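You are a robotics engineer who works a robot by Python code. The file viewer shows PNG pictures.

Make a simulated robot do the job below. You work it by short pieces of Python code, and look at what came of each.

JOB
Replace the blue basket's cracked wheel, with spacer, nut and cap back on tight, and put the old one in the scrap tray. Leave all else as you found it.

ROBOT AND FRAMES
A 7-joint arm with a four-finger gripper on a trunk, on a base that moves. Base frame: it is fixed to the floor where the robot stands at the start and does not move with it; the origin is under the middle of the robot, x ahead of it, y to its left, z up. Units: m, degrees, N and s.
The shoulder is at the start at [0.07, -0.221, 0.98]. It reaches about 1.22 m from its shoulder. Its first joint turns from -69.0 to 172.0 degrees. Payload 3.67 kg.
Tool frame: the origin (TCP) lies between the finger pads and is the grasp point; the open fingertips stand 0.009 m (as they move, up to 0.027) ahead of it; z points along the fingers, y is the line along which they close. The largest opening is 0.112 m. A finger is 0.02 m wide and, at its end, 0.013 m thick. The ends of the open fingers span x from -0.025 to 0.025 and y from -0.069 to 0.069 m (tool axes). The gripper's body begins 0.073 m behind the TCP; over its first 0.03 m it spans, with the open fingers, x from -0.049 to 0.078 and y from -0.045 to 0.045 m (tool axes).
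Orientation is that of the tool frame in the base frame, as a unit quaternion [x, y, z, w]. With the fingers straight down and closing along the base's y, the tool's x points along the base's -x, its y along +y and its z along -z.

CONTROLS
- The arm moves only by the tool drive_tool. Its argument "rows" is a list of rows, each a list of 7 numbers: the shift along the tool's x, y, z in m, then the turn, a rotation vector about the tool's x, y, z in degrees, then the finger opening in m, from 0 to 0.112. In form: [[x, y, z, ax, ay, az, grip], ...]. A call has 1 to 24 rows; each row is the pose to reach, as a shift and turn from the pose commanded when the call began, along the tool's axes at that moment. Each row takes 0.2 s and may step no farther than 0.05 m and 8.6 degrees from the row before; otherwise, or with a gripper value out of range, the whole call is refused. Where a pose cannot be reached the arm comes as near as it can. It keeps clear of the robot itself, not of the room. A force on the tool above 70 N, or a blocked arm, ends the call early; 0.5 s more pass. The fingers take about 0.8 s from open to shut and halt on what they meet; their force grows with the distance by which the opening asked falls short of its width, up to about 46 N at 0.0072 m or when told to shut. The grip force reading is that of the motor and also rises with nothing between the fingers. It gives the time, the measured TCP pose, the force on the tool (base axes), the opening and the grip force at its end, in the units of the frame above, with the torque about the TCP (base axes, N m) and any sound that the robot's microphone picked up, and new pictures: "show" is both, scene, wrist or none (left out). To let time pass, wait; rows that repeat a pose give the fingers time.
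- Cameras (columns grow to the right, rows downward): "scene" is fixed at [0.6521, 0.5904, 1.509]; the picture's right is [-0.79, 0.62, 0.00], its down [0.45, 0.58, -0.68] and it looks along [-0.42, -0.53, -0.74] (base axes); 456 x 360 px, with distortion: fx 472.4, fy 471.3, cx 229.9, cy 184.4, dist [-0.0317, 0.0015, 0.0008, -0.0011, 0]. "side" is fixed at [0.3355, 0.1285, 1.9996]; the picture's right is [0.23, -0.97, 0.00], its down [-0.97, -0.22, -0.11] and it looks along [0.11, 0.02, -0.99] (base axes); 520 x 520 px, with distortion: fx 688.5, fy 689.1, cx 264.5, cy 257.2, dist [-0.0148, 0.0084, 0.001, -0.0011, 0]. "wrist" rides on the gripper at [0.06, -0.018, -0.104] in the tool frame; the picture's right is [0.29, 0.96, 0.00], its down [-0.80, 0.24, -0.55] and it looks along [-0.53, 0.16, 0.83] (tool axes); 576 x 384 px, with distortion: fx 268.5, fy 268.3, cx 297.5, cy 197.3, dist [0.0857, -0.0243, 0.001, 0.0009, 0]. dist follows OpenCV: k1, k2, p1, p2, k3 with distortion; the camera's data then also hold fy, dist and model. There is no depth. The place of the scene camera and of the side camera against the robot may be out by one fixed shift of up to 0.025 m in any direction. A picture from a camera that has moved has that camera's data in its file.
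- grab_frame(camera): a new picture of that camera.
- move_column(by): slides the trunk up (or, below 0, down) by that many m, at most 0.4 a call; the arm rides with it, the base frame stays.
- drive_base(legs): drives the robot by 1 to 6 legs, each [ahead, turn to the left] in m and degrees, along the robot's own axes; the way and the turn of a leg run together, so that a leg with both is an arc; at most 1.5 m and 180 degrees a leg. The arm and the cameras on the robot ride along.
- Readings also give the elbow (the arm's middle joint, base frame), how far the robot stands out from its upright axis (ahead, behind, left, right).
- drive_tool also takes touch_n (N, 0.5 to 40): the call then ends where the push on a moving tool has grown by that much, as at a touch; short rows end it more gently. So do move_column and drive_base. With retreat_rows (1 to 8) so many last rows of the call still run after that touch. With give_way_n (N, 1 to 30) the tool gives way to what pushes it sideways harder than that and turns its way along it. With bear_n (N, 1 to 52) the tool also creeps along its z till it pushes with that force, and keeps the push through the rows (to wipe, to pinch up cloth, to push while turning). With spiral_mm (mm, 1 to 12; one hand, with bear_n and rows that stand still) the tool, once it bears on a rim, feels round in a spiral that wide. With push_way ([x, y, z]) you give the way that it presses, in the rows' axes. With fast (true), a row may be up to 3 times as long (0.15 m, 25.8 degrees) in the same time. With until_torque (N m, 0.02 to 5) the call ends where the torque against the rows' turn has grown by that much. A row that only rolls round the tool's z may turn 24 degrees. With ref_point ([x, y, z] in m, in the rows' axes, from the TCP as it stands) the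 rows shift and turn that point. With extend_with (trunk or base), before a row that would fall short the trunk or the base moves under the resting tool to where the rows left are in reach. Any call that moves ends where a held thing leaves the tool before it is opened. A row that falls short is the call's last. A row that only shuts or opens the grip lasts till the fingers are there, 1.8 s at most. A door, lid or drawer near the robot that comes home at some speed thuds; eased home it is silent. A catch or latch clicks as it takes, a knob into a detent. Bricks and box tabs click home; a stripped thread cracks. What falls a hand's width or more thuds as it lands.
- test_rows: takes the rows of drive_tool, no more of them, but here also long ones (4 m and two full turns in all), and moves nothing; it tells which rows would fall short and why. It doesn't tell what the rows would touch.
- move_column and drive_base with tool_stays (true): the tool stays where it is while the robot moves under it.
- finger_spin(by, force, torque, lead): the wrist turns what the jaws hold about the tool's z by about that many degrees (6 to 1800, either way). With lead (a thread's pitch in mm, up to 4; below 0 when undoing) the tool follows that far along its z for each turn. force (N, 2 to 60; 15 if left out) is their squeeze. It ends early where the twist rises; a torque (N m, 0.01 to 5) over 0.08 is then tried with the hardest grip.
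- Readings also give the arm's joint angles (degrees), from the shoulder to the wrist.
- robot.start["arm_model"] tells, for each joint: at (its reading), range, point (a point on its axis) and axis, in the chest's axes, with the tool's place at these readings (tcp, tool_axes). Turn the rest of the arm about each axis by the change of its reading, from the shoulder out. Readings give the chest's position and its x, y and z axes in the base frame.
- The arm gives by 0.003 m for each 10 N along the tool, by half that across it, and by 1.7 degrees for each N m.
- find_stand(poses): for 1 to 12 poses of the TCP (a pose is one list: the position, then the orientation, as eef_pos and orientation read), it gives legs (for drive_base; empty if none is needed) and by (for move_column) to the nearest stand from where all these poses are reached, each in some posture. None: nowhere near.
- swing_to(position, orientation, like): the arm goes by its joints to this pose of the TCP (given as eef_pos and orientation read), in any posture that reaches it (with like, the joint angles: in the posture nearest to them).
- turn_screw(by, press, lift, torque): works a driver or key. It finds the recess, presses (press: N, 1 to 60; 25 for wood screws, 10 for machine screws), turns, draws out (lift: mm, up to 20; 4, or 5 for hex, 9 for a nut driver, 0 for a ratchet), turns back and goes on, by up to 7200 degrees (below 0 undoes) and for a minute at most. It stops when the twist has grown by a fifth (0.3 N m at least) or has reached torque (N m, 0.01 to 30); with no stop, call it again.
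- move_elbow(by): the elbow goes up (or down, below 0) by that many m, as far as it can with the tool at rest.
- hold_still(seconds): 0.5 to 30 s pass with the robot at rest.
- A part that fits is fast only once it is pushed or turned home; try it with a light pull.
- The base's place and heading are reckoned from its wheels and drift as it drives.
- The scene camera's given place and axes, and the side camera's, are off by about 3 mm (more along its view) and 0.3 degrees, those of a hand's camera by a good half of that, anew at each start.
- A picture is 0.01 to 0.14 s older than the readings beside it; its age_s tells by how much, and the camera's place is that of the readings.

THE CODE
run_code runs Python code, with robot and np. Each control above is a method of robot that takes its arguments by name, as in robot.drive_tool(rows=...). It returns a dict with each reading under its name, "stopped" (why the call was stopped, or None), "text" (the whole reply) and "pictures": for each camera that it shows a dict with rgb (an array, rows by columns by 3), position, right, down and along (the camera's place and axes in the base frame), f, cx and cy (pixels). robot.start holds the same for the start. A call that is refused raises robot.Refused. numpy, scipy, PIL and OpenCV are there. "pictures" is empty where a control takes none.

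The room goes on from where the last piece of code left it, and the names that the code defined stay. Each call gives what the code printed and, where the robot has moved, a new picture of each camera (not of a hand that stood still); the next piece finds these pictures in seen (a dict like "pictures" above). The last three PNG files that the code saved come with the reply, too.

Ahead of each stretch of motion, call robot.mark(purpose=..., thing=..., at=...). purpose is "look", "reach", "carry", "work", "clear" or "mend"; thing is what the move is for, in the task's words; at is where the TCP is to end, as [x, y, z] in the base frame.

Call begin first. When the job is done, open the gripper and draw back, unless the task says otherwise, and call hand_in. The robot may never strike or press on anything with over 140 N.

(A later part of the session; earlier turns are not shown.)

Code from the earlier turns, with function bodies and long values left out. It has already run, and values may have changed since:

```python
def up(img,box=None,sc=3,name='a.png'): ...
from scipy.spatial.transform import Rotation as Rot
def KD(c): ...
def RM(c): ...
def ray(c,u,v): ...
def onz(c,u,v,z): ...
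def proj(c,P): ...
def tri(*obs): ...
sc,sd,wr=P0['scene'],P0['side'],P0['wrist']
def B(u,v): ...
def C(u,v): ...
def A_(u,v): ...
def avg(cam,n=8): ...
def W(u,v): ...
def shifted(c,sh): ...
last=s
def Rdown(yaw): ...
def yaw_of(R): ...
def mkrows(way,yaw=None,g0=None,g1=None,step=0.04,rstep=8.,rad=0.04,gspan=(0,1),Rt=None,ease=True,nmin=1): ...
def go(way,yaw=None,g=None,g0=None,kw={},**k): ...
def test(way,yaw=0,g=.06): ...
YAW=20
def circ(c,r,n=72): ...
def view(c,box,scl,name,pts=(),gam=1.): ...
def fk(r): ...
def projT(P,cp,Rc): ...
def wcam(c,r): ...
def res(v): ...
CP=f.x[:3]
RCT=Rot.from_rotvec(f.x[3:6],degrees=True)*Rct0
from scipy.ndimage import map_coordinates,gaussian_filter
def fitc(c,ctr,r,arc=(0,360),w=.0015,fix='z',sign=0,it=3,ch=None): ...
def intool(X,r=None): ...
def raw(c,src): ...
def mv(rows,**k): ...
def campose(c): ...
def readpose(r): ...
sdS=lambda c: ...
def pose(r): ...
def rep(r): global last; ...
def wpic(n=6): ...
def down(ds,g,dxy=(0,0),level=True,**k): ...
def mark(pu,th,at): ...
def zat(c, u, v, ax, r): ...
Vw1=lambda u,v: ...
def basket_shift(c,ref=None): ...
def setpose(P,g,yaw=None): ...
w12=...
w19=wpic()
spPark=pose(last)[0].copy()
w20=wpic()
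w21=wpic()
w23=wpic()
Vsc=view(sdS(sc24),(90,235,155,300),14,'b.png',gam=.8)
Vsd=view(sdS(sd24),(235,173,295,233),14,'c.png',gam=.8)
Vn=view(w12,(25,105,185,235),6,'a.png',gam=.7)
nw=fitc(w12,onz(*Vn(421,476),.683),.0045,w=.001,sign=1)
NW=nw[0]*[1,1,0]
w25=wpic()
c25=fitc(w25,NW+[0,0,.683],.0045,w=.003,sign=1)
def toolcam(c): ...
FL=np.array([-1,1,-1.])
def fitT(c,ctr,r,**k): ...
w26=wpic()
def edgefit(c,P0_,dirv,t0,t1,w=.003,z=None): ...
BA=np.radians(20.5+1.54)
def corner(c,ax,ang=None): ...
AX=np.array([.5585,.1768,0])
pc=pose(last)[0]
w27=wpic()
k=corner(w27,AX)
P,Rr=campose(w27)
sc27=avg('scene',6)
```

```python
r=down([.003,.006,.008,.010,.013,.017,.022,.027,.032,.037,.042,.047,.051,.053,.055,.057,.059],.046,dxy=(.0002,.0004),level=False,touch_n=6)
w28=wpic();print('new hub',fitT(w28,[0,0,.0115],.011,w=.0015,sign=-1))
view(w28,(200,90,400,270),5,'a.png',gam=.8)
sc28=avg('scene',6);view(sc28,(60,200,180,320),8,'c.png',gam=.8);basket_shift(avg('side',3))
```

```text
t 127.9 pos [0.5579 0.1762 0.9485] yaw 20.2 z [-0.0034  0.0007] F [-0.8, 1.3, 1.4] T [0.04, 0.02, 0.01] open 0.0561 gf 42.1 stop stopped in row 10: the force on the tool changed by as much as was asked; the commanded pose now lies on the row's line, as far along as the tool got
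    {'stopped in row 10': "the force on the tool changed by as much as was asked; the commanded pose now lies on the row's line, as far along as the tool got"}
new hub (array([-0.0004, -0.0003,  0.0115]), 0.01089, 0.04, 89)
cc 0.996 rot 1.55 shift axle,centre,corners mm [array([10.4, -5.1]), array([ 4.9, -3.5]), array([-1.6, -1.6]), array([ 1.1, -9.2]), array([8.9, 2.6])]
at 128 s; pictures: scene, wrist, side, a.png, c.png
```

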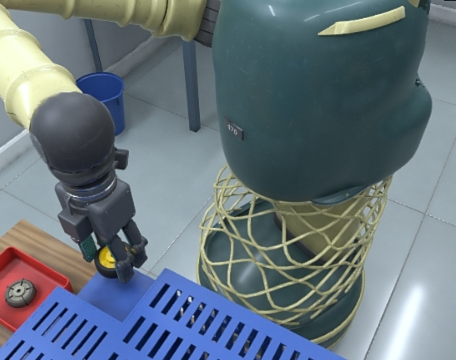

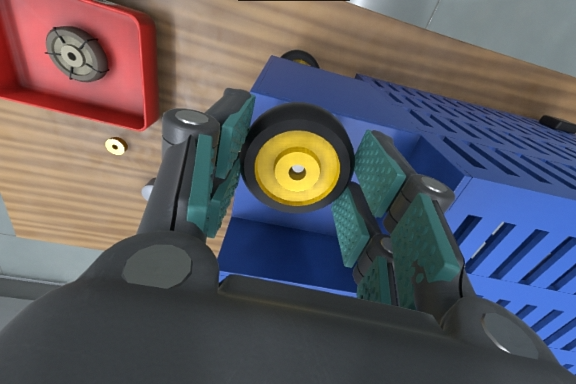

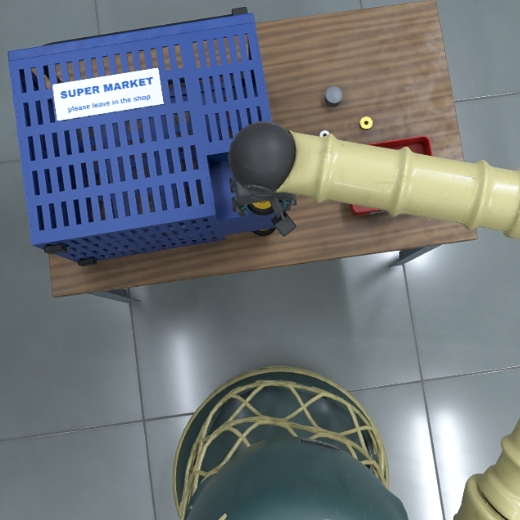

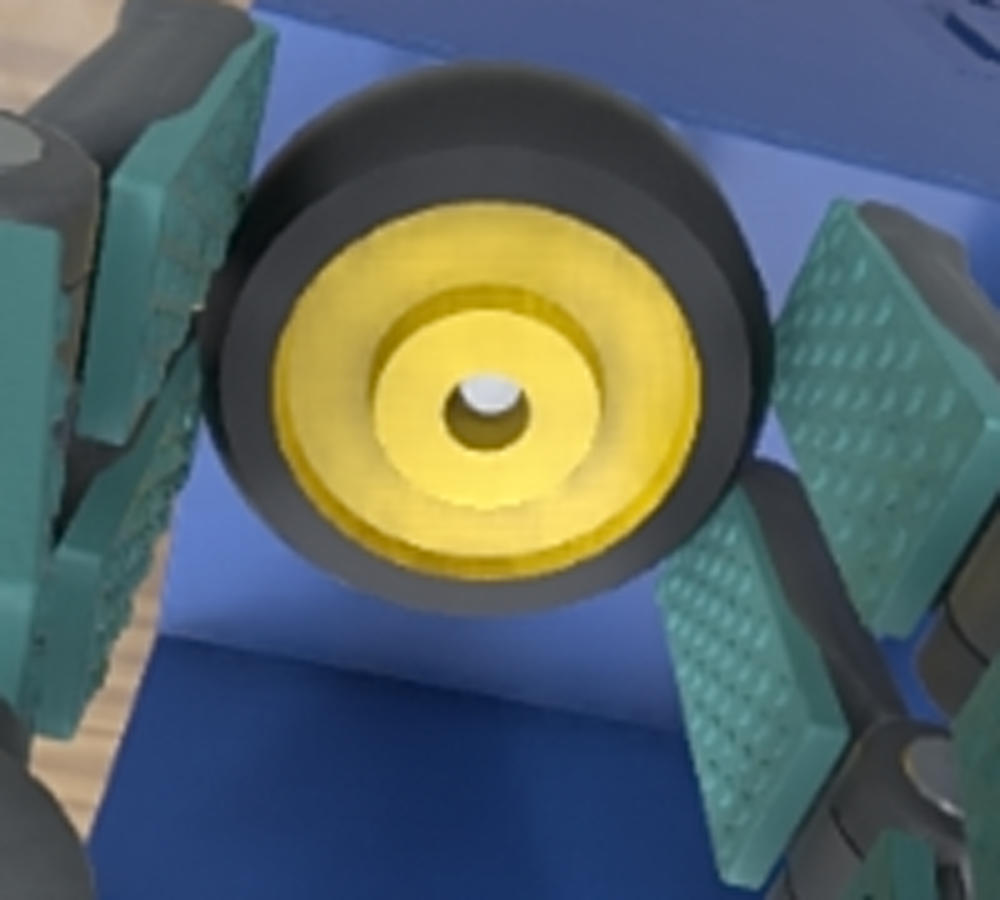

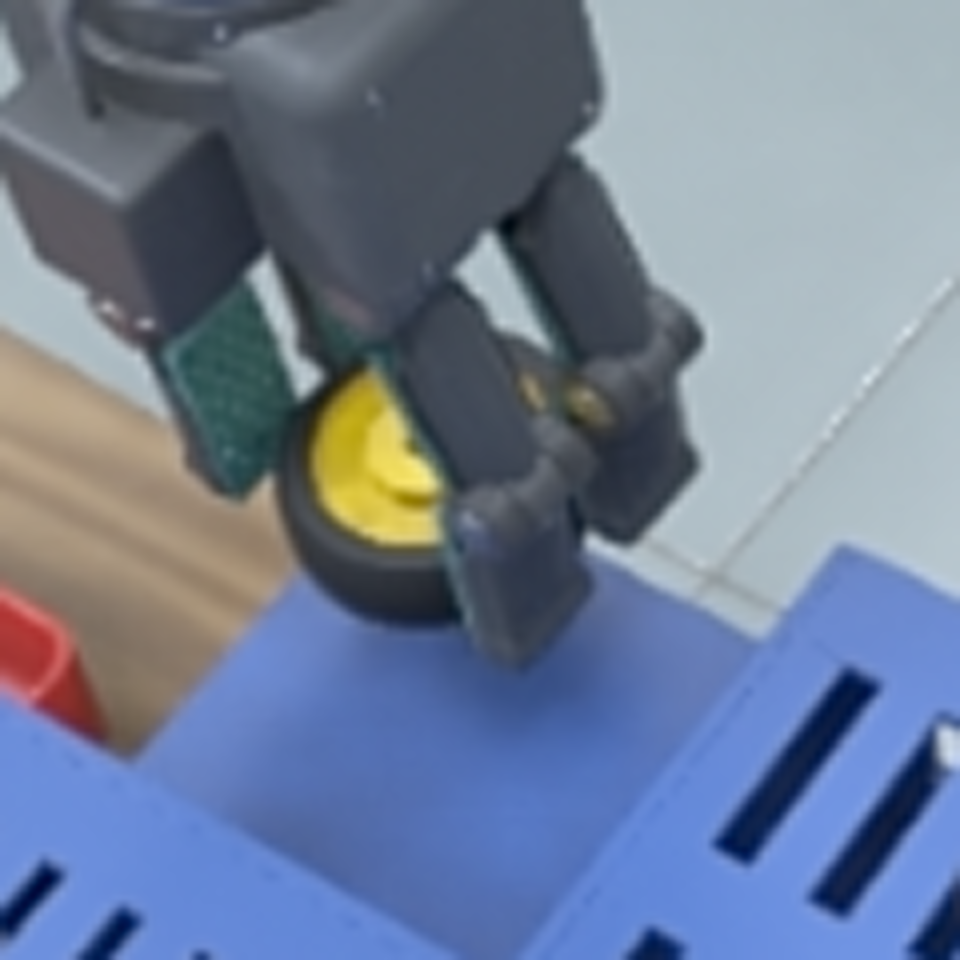

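```python
r=mv([[.0001,.0005,d,0,0,0,.046] for d in [0,.002,.004,.006,.009,.013,.017,.021,.024,.026,.028,.030,.032,.034]],touch_n=8)
w29=wpic();print('new hub',fitT(w29,[0,0,.0115],.011,w=.0015,sign=-1))
view(w29,(200,90,400,270),5,'a.png',gam=.8)
sc29=avg('scene',6);view(sc29,(60,200,180,320),8,'c.png',gam=.8);basket_shift(avg('side',3))
```

```text
t 129.3 pos [0.5579 0.1762 0.9485] yaw 20.2 z [-0.0033  0.0003] F [-0.6, 1.1, 0.5] T [0.02, 0.0, 0.0] open 0.0561 gf 41.7 stop stopped in row 5: the force on the tool changed by as much as was asked; the commanded pose now lies on the row's line, as far along as the tool got
    {'stopped in row 5': "the force on the tool changed by as much as was asked; the commanded pose now lies on the row's line, as far along as the tool got"}
new hub (array([-0.0004, -0.0003,  0.0115]), 0.01089, 0.04, 89)
cc 0.996 rot 1.55 shift axle,centre,corners mm [array([10.4, -5.1]), array([ 4.9, -3.5]), array([-1.6, -1.6]), array([ 1.1, -9.2]), array([8.9, 2.6])]
at 129 s; pictures: scene, wrist, side, a.png, c.png
```

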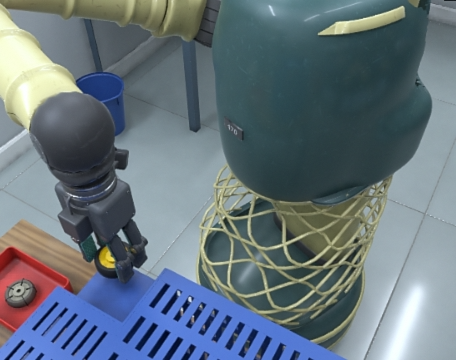

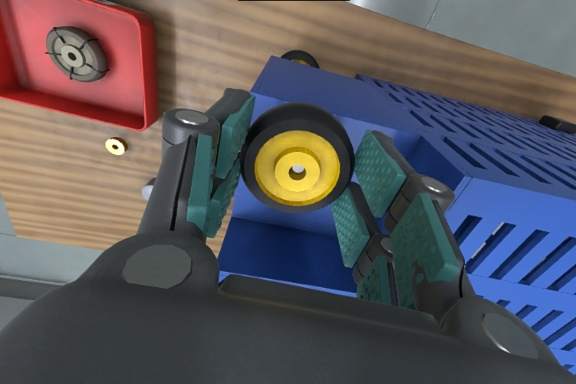

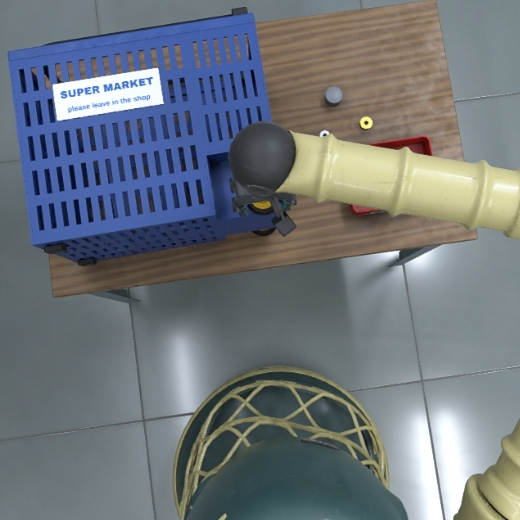

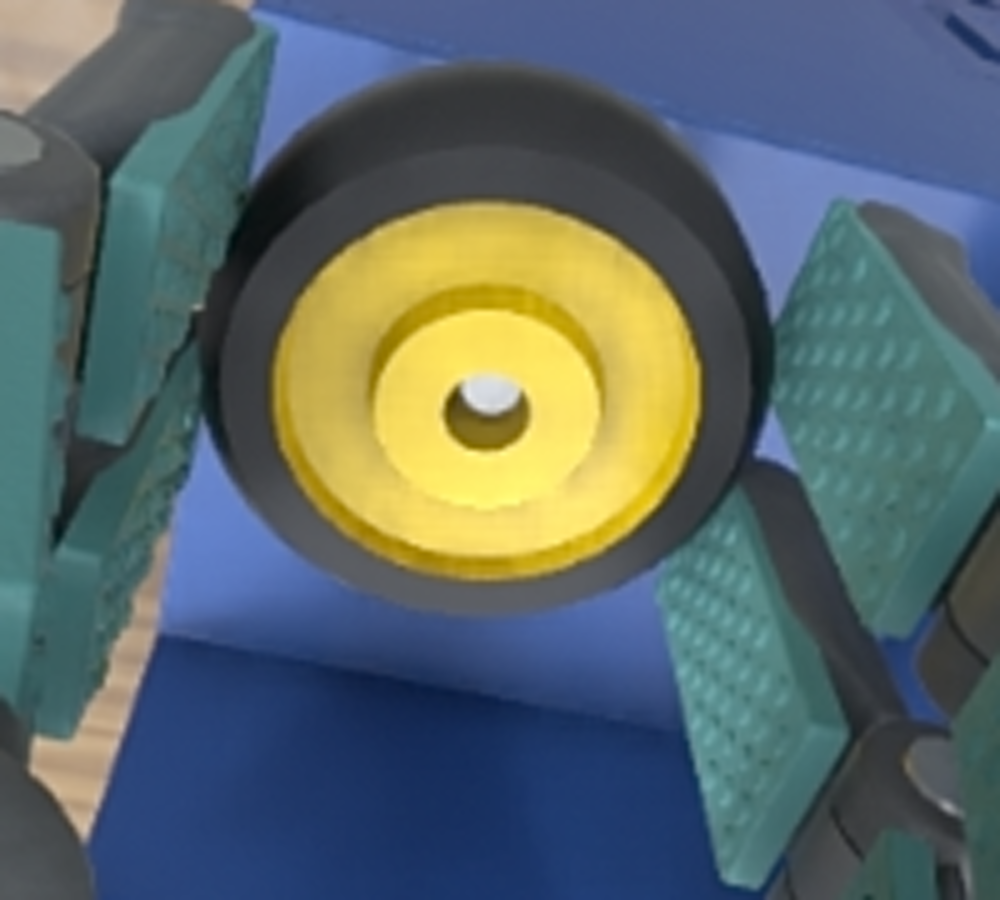

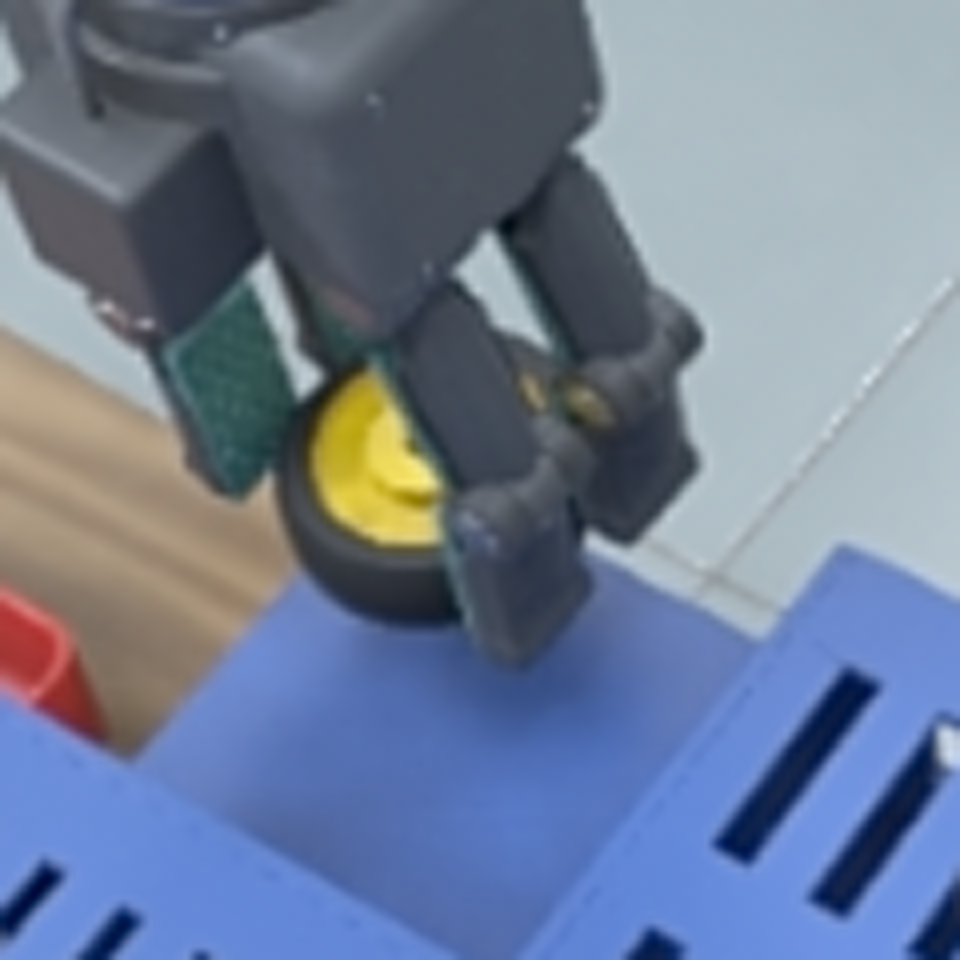

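```python
mark('mend','new wheel',AX+[0,0,.9495])
def tipT(c,z): return fitT(c,[0,0,z],.003,w=.001,sign=-1,arc=(-60,100))
print(tipT(w28,.0175),tipT(w29,.0175),fitT(w29,[0,0,.0115],.0042,w=.001,sign=1,arc=(-70,110)))
r=mv([[0,.0007,-.0012,0,0,0,.046]]*3)
w30=wpic();print(tipT(w30,.0175+pose(last)[0][2]-.9485))
view(w30,(277,152,317,192),16,'a.png',gam=.8);view(w29,(277,152,317,192),16,'b.png',gam=.8)
```

```text
(array([-0.0004,  0.0001,  0.0175]), 0.00299, 0.027, 40) (array([-0.0005,  0.0002,  0.0175]), 0.00295, 0.03, 40) (array([-0.0004, -0.0003,  0.0115]), 0.00423, 0.03, 45)
t 130.0 pos [0.5568 0.1777 0.9493] yaw 20.2 z [-0.0031  0.0002] F [-1.2, -1.2, -1.8] T [-0.04, 0.04, 0.01] open 0.0561 gf 42.6 stop None
    {'mean force': [-0.66, -1.19, -1.76]}
(array([-0.0006, -0.0006,  0.0183]), 0.00298, 0.029, 40)
at 130 s; pictures: scene, wrist, side, a.png, b.png
```

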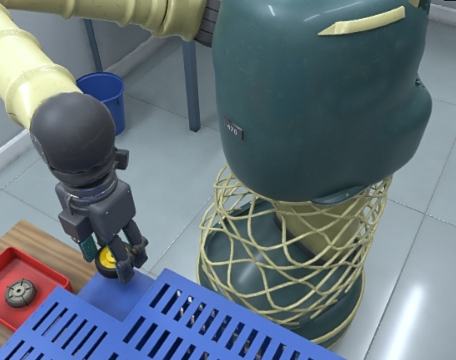

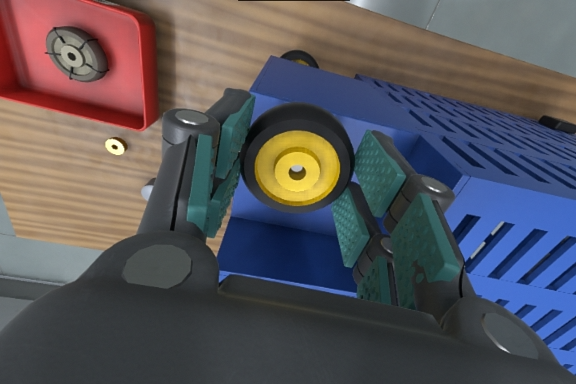

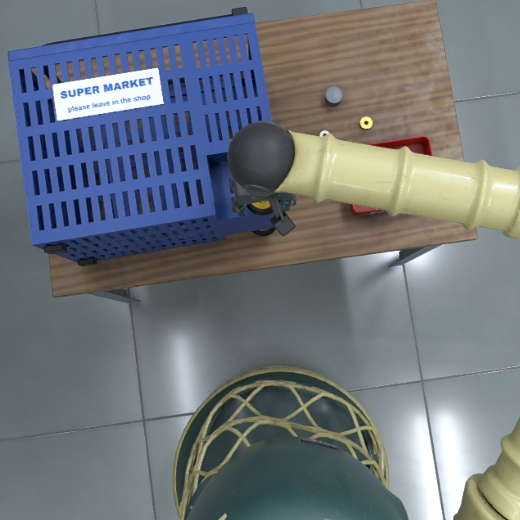

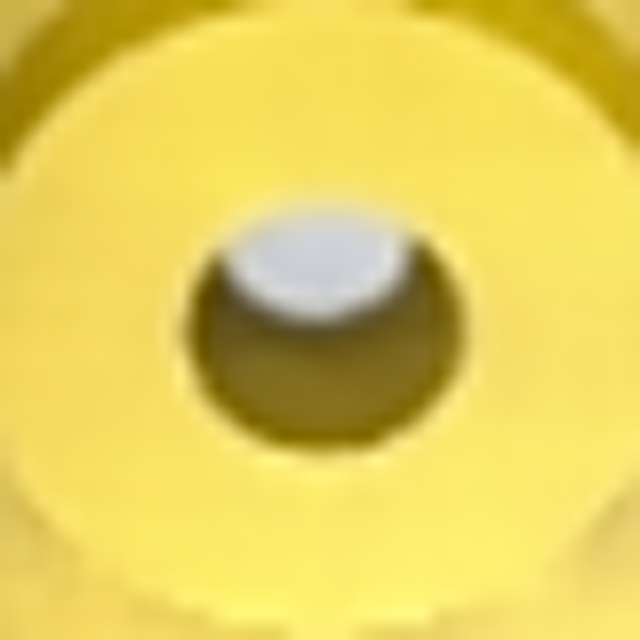

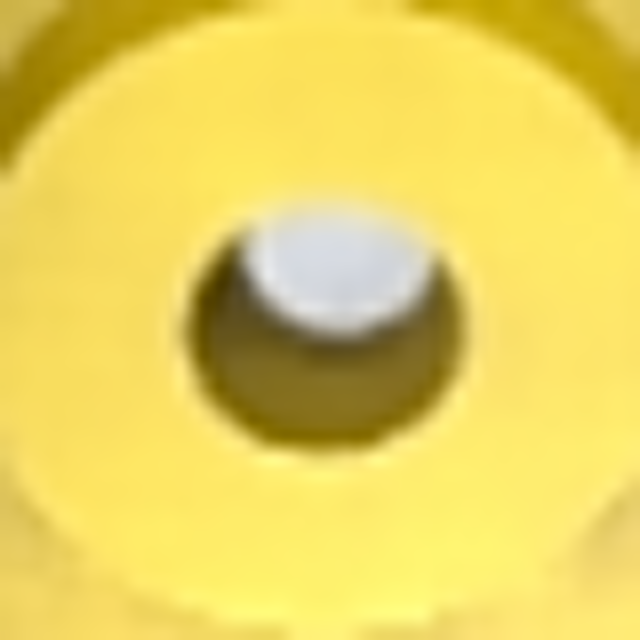

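```python
mark('carry','new wheel',AX+[0,0,.92])
r=mv([[.00025,-.00045,d,0,0,0,.046] for d in [0,.001,.003,.005,.007,.010,.014,.018,.022,.025,.027,.029,.031,.033,.035]],touch_n=8)
w31=wpic();print('new hub',fitT(w31,[0,0,.0115],.011,w=.0015,sign=-1,arc=(100,280)))
view(w31,(200,90,400,270),5,'a.png',gam=.8)
sc31=avg('scene',6);view(sc31,(60,200,180,320),8,'c.png',gam=.8);basket_shift(avg('side',3))
```

```text
t 133.6 pos [0.558  0.1777 0.9213] yaw 20.2 z [-0.0031  0.0012] F [-0.8, -3.1, 1.4] T [-0.03, -0.02, 0.0] open 0.0561 gf 42.4 stop stopped in row 15: the force on the tool changed by as much as was asked; the commanded pose now lies on the row's line, as far along as the tool got
    {'stopped in row 15': "the force on the tool changed by as much as was asked; the commanded pose now lies on the row's line, as far along as the tool got"}
new hub (array([-0.0005, -0.0003,  0.0115]), 0.01094, 0.033, 45)
cc 0.996 rot 1.54 shift axle,centre,corners mm [array([10.4, -5.1]), array([ 4.9, -3.5]), array([-1.6, -1.6]), array([ 1.1, -9.2]), array([8.9, 2.6])]
at 134 s; pictures: scene, wrist, side, a.png, c.png
```

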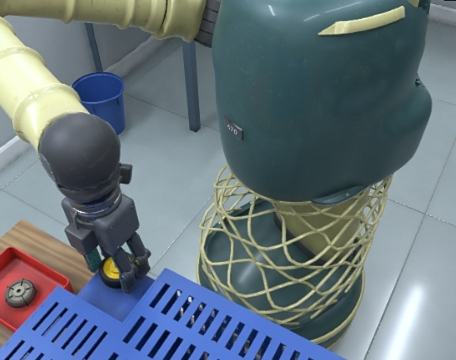

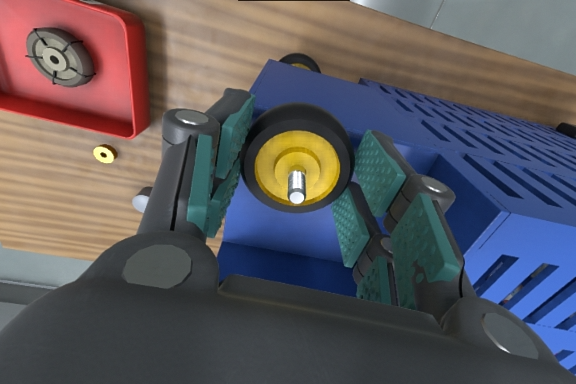

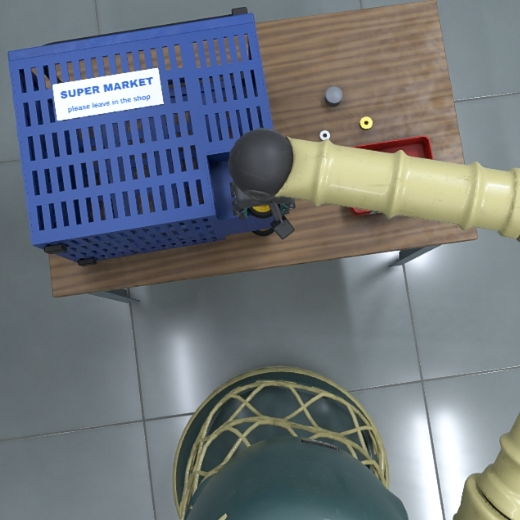

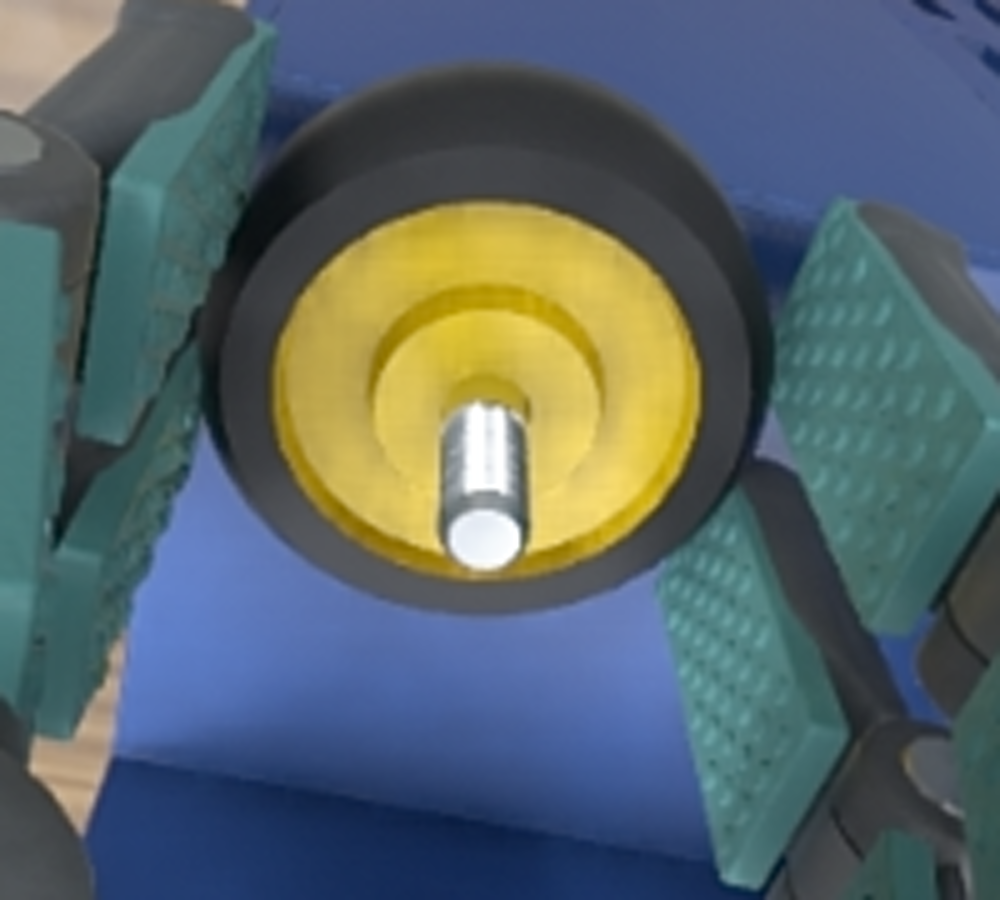

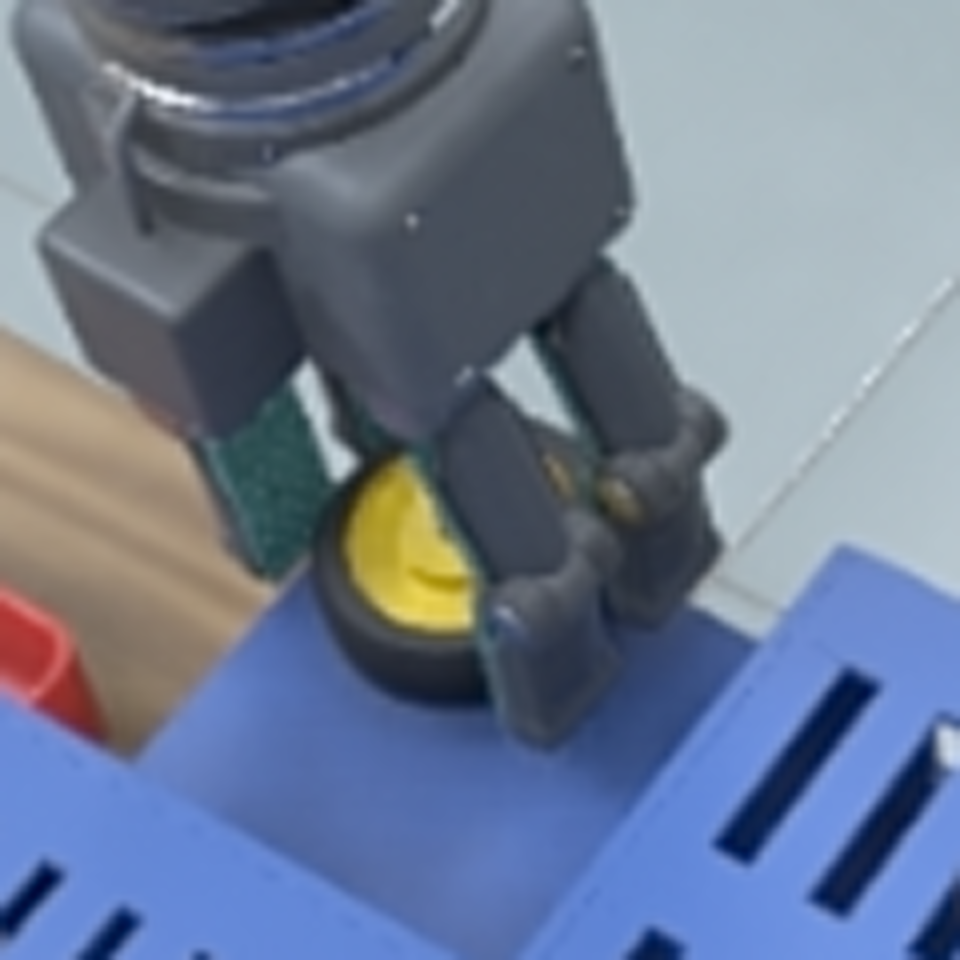

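```python
pc=pose(last)[0]
mark('clear','new wheel',pc)
mv([[0,0,0,0,0,0,.070]]);w32=wpic()
print('tip',fitc(w32,AX+[0,0,.931],.003,w=.0015,sign=-1),'hub',fitc(w32,AX+[0,0,.909],.011,w=.0012,sign=-1,arc=(120,300)))
s20=fitc(w20,spPark+[0,0,-.0215],.010,w=.002,sign=-1);print(s20,fitT(w20,[0,0,.0215],.010,w=.002,sign=-1))
SP=s20[0]*[1,1,0]
mark('reach','spacer',SP+[0,0,.687])
r=go([[pc[0],pc[1],1.02],[.65,.07,1.0],SP+[0,0,.84],SP+[0,0,.697]],YAW,g=.032,g0=.07,gspan=(.25,.6),rad=.05,step=.045)
w33=wpic()
c33=fitc(w33,SP+[0,0,.6653],.010,w=.003,sign=-1);print(c33,intool(c33[0]))
view(w33,(245,90,355,200),7,'a.png',[circ(c33[0],.01)],gam=.6)
sc33=avg('scene',8);view(sdS(sc33),(90,235,155,300),14,'b.png',gam=.8)
```

```text
t 134.3 pos [0.557  0.1785 0.9199] yaw 20.2 z [-0.0025  0.0014] F [0.4, 0.0, 0.0] T [-0.03, 0.01, 0.02] open 0.0694 gf 0.1 stop None
    {'mean force': [-0.29, -0.65, -0.05]}
tip (array([0.5573, 0.1768, 0.931 ]), 0.00301, 0.032, 90) hub (array([0.5571, 0.1766, 0.909 ]), 0.01084, 0.034, 45)
(array([0.7587, 0.0966, 0.6651]), 0.01, 0.048, 90) (array([-0.0001, -0.0005,  0.0215]), 0.00998, 0.044, 90)
t 137.5 pos [0.761  0.0935 0.6974] yaw 19.9 z [0.0015 0.0001] F [0.3, -0.1, 0.3] T [0.01, 0.03, 0.02] open 0.0308 gf 0.1 stop None
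(array([0.7602, 0.0963, 0.6653]), 0.01, 0.068, 90) [-0.0001  0.0029  0.0321]
at 138 s; pictures: scene, wrist, side, a.png, b.png
```

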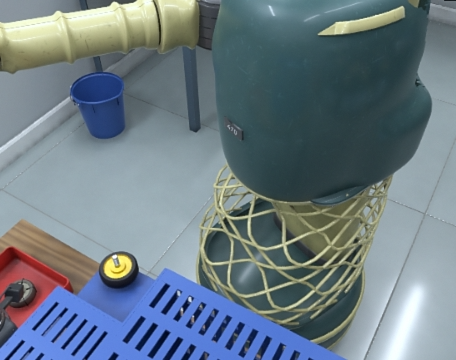

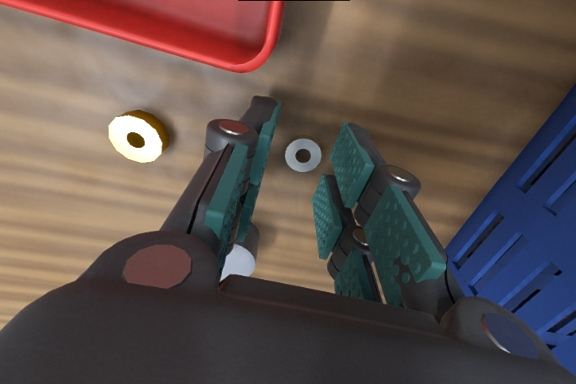

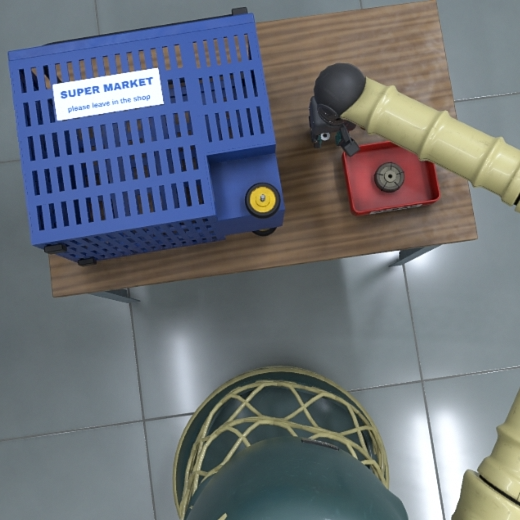

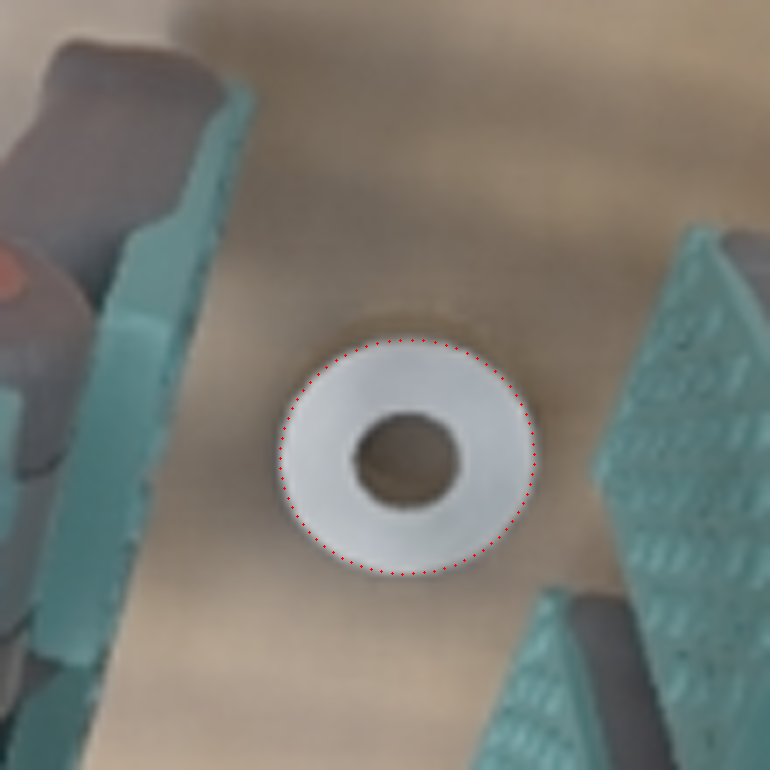

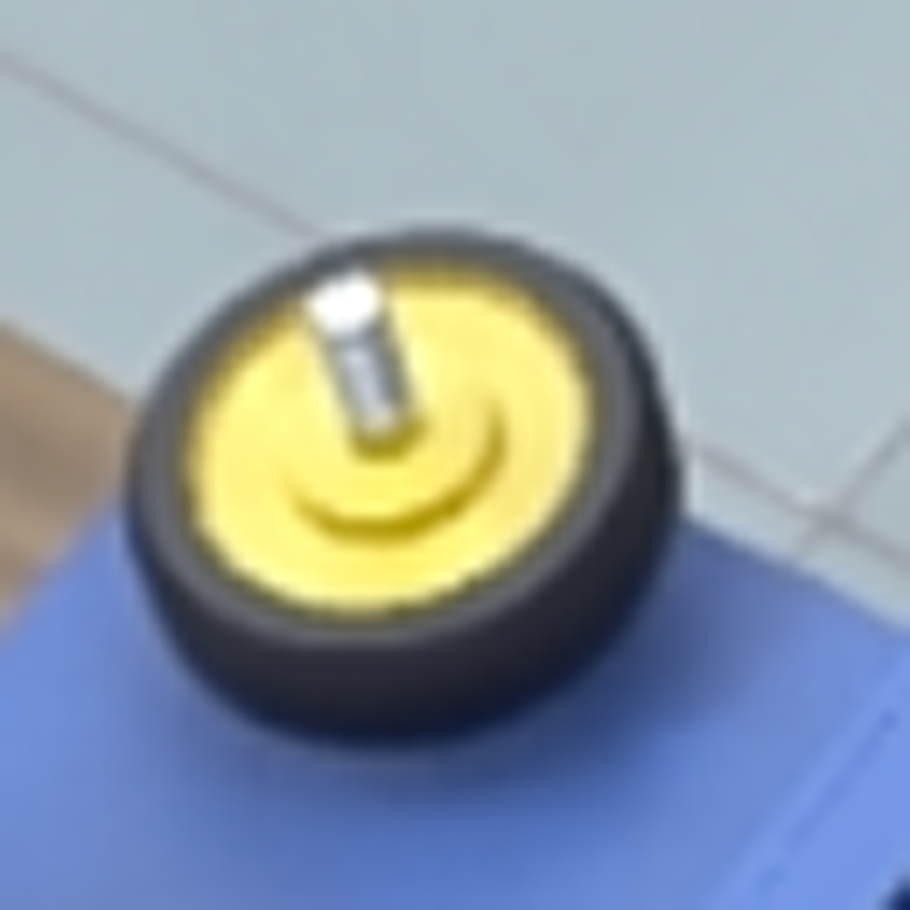

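```python
r=mv([[0,.002,.004,0,0,0,.031],[0,.0029,.007,0,0,0,.031],[0,.0029,.009,0,0,0,.031],[0,.0029,.010,0,0,0,.031]],touch_n=3)
w34=wpic();c34=fitT(w34,[0,0,.022],.010,w=.002,sign=-1,fix='r');print(c34,fitT(w34,[0,0,.022],.010,w=.002,sign=-1))
if abs(c34[0][1])<.0015 and abs(c34[0][0])<.0015 and c34[0][2]<.0235:
    r=mv([[0,0,0,0,0,0,.011]])
    w35=wpic();print(fitT(w35,[0,0,.022],.0043,w=.001),fitT(w19,[0,0,.022],.0043,w=.001))
    view(w35,(245,90,355,200),7,'a.png',gam=.6)
```

```text
t 138.8 pos [0.7588 0.0966 0.6876] yaw 20.0 z [0.     0.0016] F [-0.1, 0.7, -0.4] T [0.01, 0.02, -0.03] open 0.0308 gf 0.1 stop None
(array([-0.0009,  0.0001,  0.0226]), 0.01, 0.046, 90) (array([-0.0006,  0.    ,  0.022 ]), 0.00996, 0.047, 90)
t 139.7 pos [0.7595 0.0984 0.6881] yaw 19.9 z [0.0001 0.0003] F [0.4, -0.5, 0.9] T [0.0, 0.01, 0.0] open 0.0162 gf 26.7 stop None
    {'mean force': [0.08, 0.13, 0.23]}
(array([ 0.0007, -0.0004,  0.022 ]), 0.00417, 0.058, 90) (array([-0.0001, -0.0001,  0.022 ]), 0.00425, 0.031, 90)
at 140 s; pictures: scene, wrist, side, a.png
```

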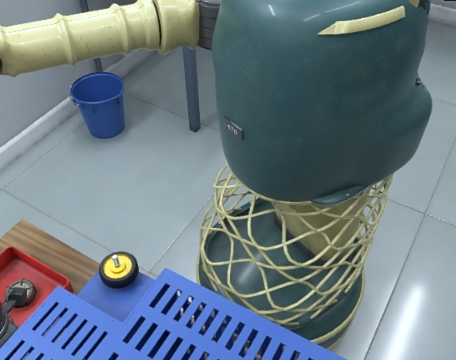

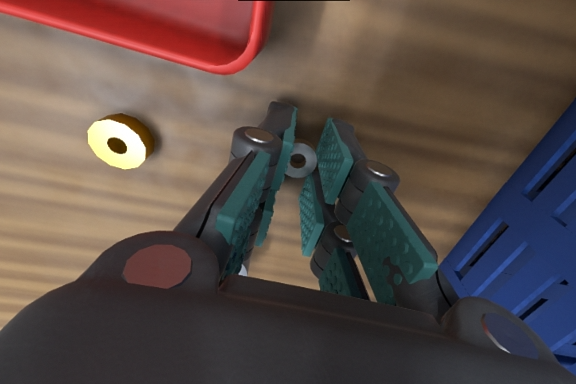

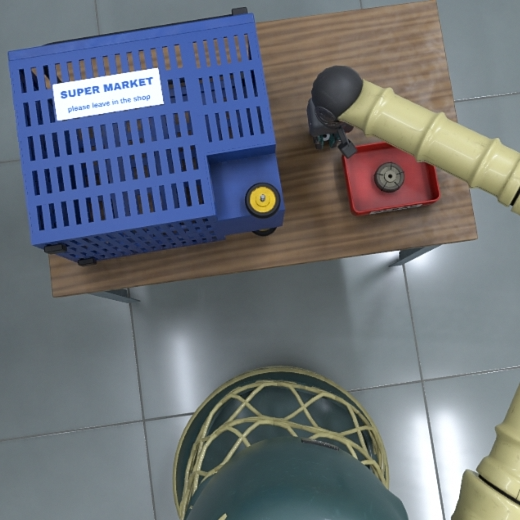

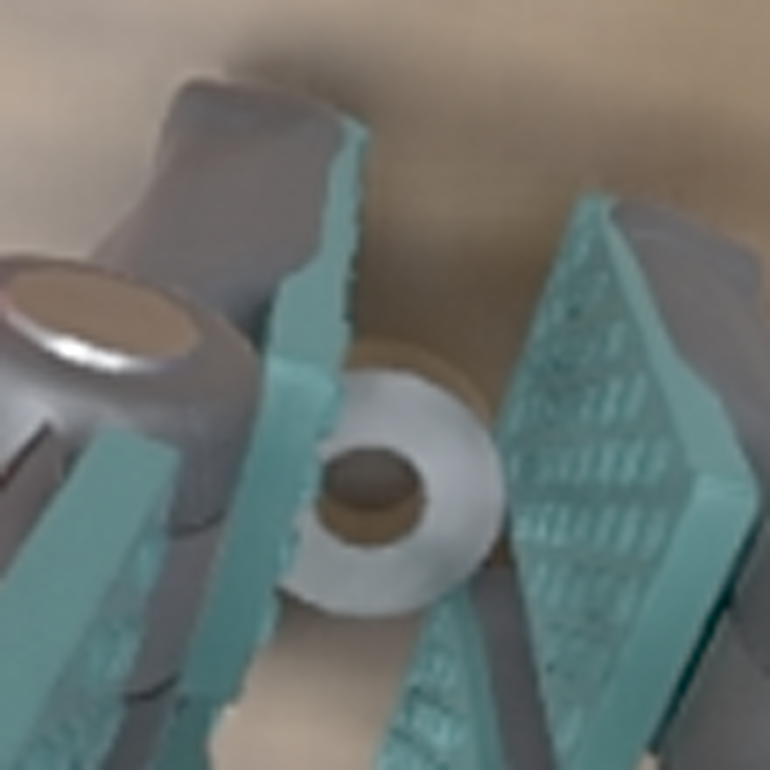

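```python
AX=np.array([.5580,.1768,0]);TC=np.array([.0032,.0387,0])
pc=pose(last)[0]
mark('carry','spacer',AX+[0,0,.939])
r=go([[pc[0],pc[1],.84],[.65,.07,1.0],AX+[0,0,1.025],AX+[0,0,.967]],YAW,g=.011,rad=.05,step=.04)
w36=wpic();k=corner(w36,AX);print(k,'axle tip in tool',intool((k[0]+TC)*[1,1,0]+[0,0,.931]))
print(fitT(w36,[0,0,.0235],.0043,w=.001))
V=view(w36,(268,115,328,185),14,'a.png',[circ((k[0]+TC)*[1,1,0]+[0,0,.931],.003),circ((k[0]+TC)*[1,1,0]+[0,0,.909],.0109)],gam=.8)
```

```text
t 143.2 pos [0.557  0.1753 0.9672] yaw 19.8 z [0.0011 0.0004] F [0.2, -1.1, -0.6] T [0.0, 0.01, 0.0] open 0.0162 gf 26.8 stop None
(array([0.5564, 0.1374, 0.882 ]), np.float64(0.04), np.float64(0.06)) axle tip in tool [-0.0027 -0.0001  0.0362]
(array([ 0.    , -0.    ,  0.0235]), 0.00429, 0.106, 80)
at 143 s; pictures: scene, wrist, side, a.png
```

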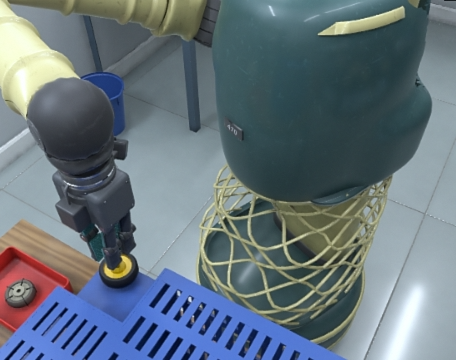

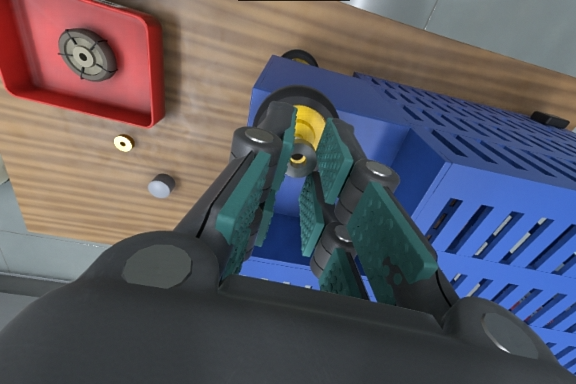

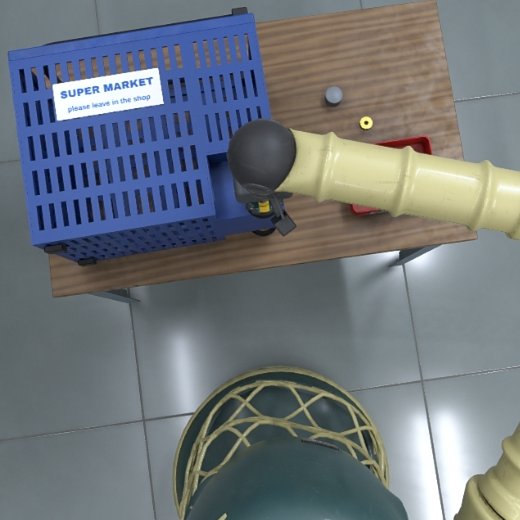

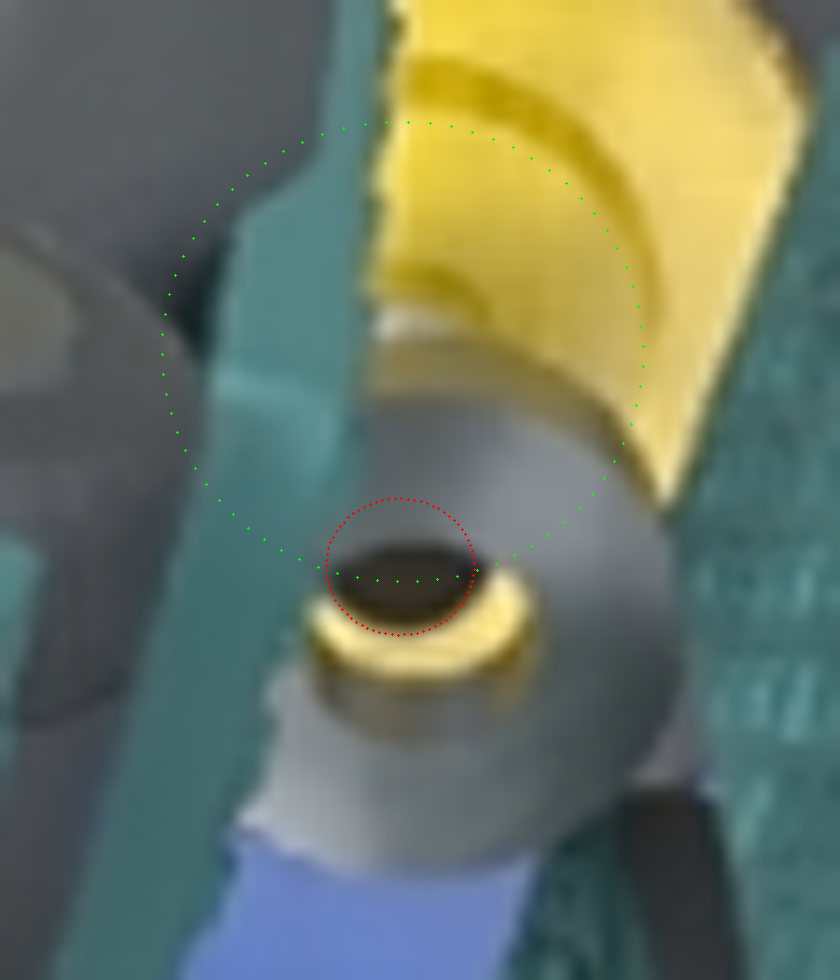

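```python
h=fitc(w36,(k[0]+TC)*[1,1,0]+[0,0,.909],.0109,w=.0015,sign=-1,arc=(130,215),fix='b');print(h,intool(h[0]))
r=mv([[-.0023,-.0002,.002,0,0,0,.011],[-.0023,-.0002,.0035,0,0,0,.011]])
w37=wpic();k=corner(w37,AX);print(k,'axle tip in tool',intool((k[0]+TC)*[1,1,0]+[0,0,.931]))
h=fitc(w37,(k[0]+TC)*[1,1,0]+[0,0,.909],.0109,w=.0015,sign=-1,arc=(130,215),fix='b');print(h,intool(h[0]))
V=view(w37,(268,115,328,185),14,'a.png',[circ((k[0]+TC)*[1,1,0]+[0,0,.931],.003),circ((k[0]+TC)*[1,1,0]+[0,0,.909],.0109)],gam=.8)
e=(intool(h[0])+intool((k[0]+TC)*[1,1,0]+[0,0,.931]))/2
if np.linalg.norm(e[:2])<.0012:
    r=mv([[e[0]*.7,e[1]*.7,d,0,0,0,.011] for d in [.0015,.003,.0045,.006,.009,.013,.017,.020,.022,.0235,.025,.0265,.028]],touch_n=3.5)
    w38=wpic();view(w38,(245,90,355,200),9,'b.png',gam=.8)
```

```text
(array([0.5591, 0.1757, 0.909 ]), 0.0109, 0.038, 22) [-0.002  -0.0003  0.0582]
t 143.8 pos [0.558  0.1754 0.9621] yaw 19.9 z [0.0011 0.0011] F [0.6, -0.1, -0.6] T [0.05, 0.01, 0.02] open 0.0162 gf 26.9 stop None
(array([0.5543, 0.1372, 0.882 ]), np.float64(0.05), np.float64(0.07)) axle tip in tool [0.0003 0.0007 0.0311]
(array([0.557 , 0.1753, 0.909 ]), 0.0109, 0.058, 22) [0.0011 0.0002 0.0531]
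t 146.9 pos [0.5587 0.1771 0.9377] yaw 19.9 z [-0.0006  0.0025] F [0.2, 0.5, 1.1] T [0.02, 0.03, 0.02] open 0.0162 gf 26.5 stop stopped in row 13: the force on the tool changed by as much as was asked; the commanded pose now lies on the row's line, as far along as the tool got
    {'stopped in row 13': "the force on the tool changed by as much as was asked; the commanded pose now lies on the row's line, as far along as the tool got"}
at 147 s; pictures: scene, wrist, side, a.png, b.png
```

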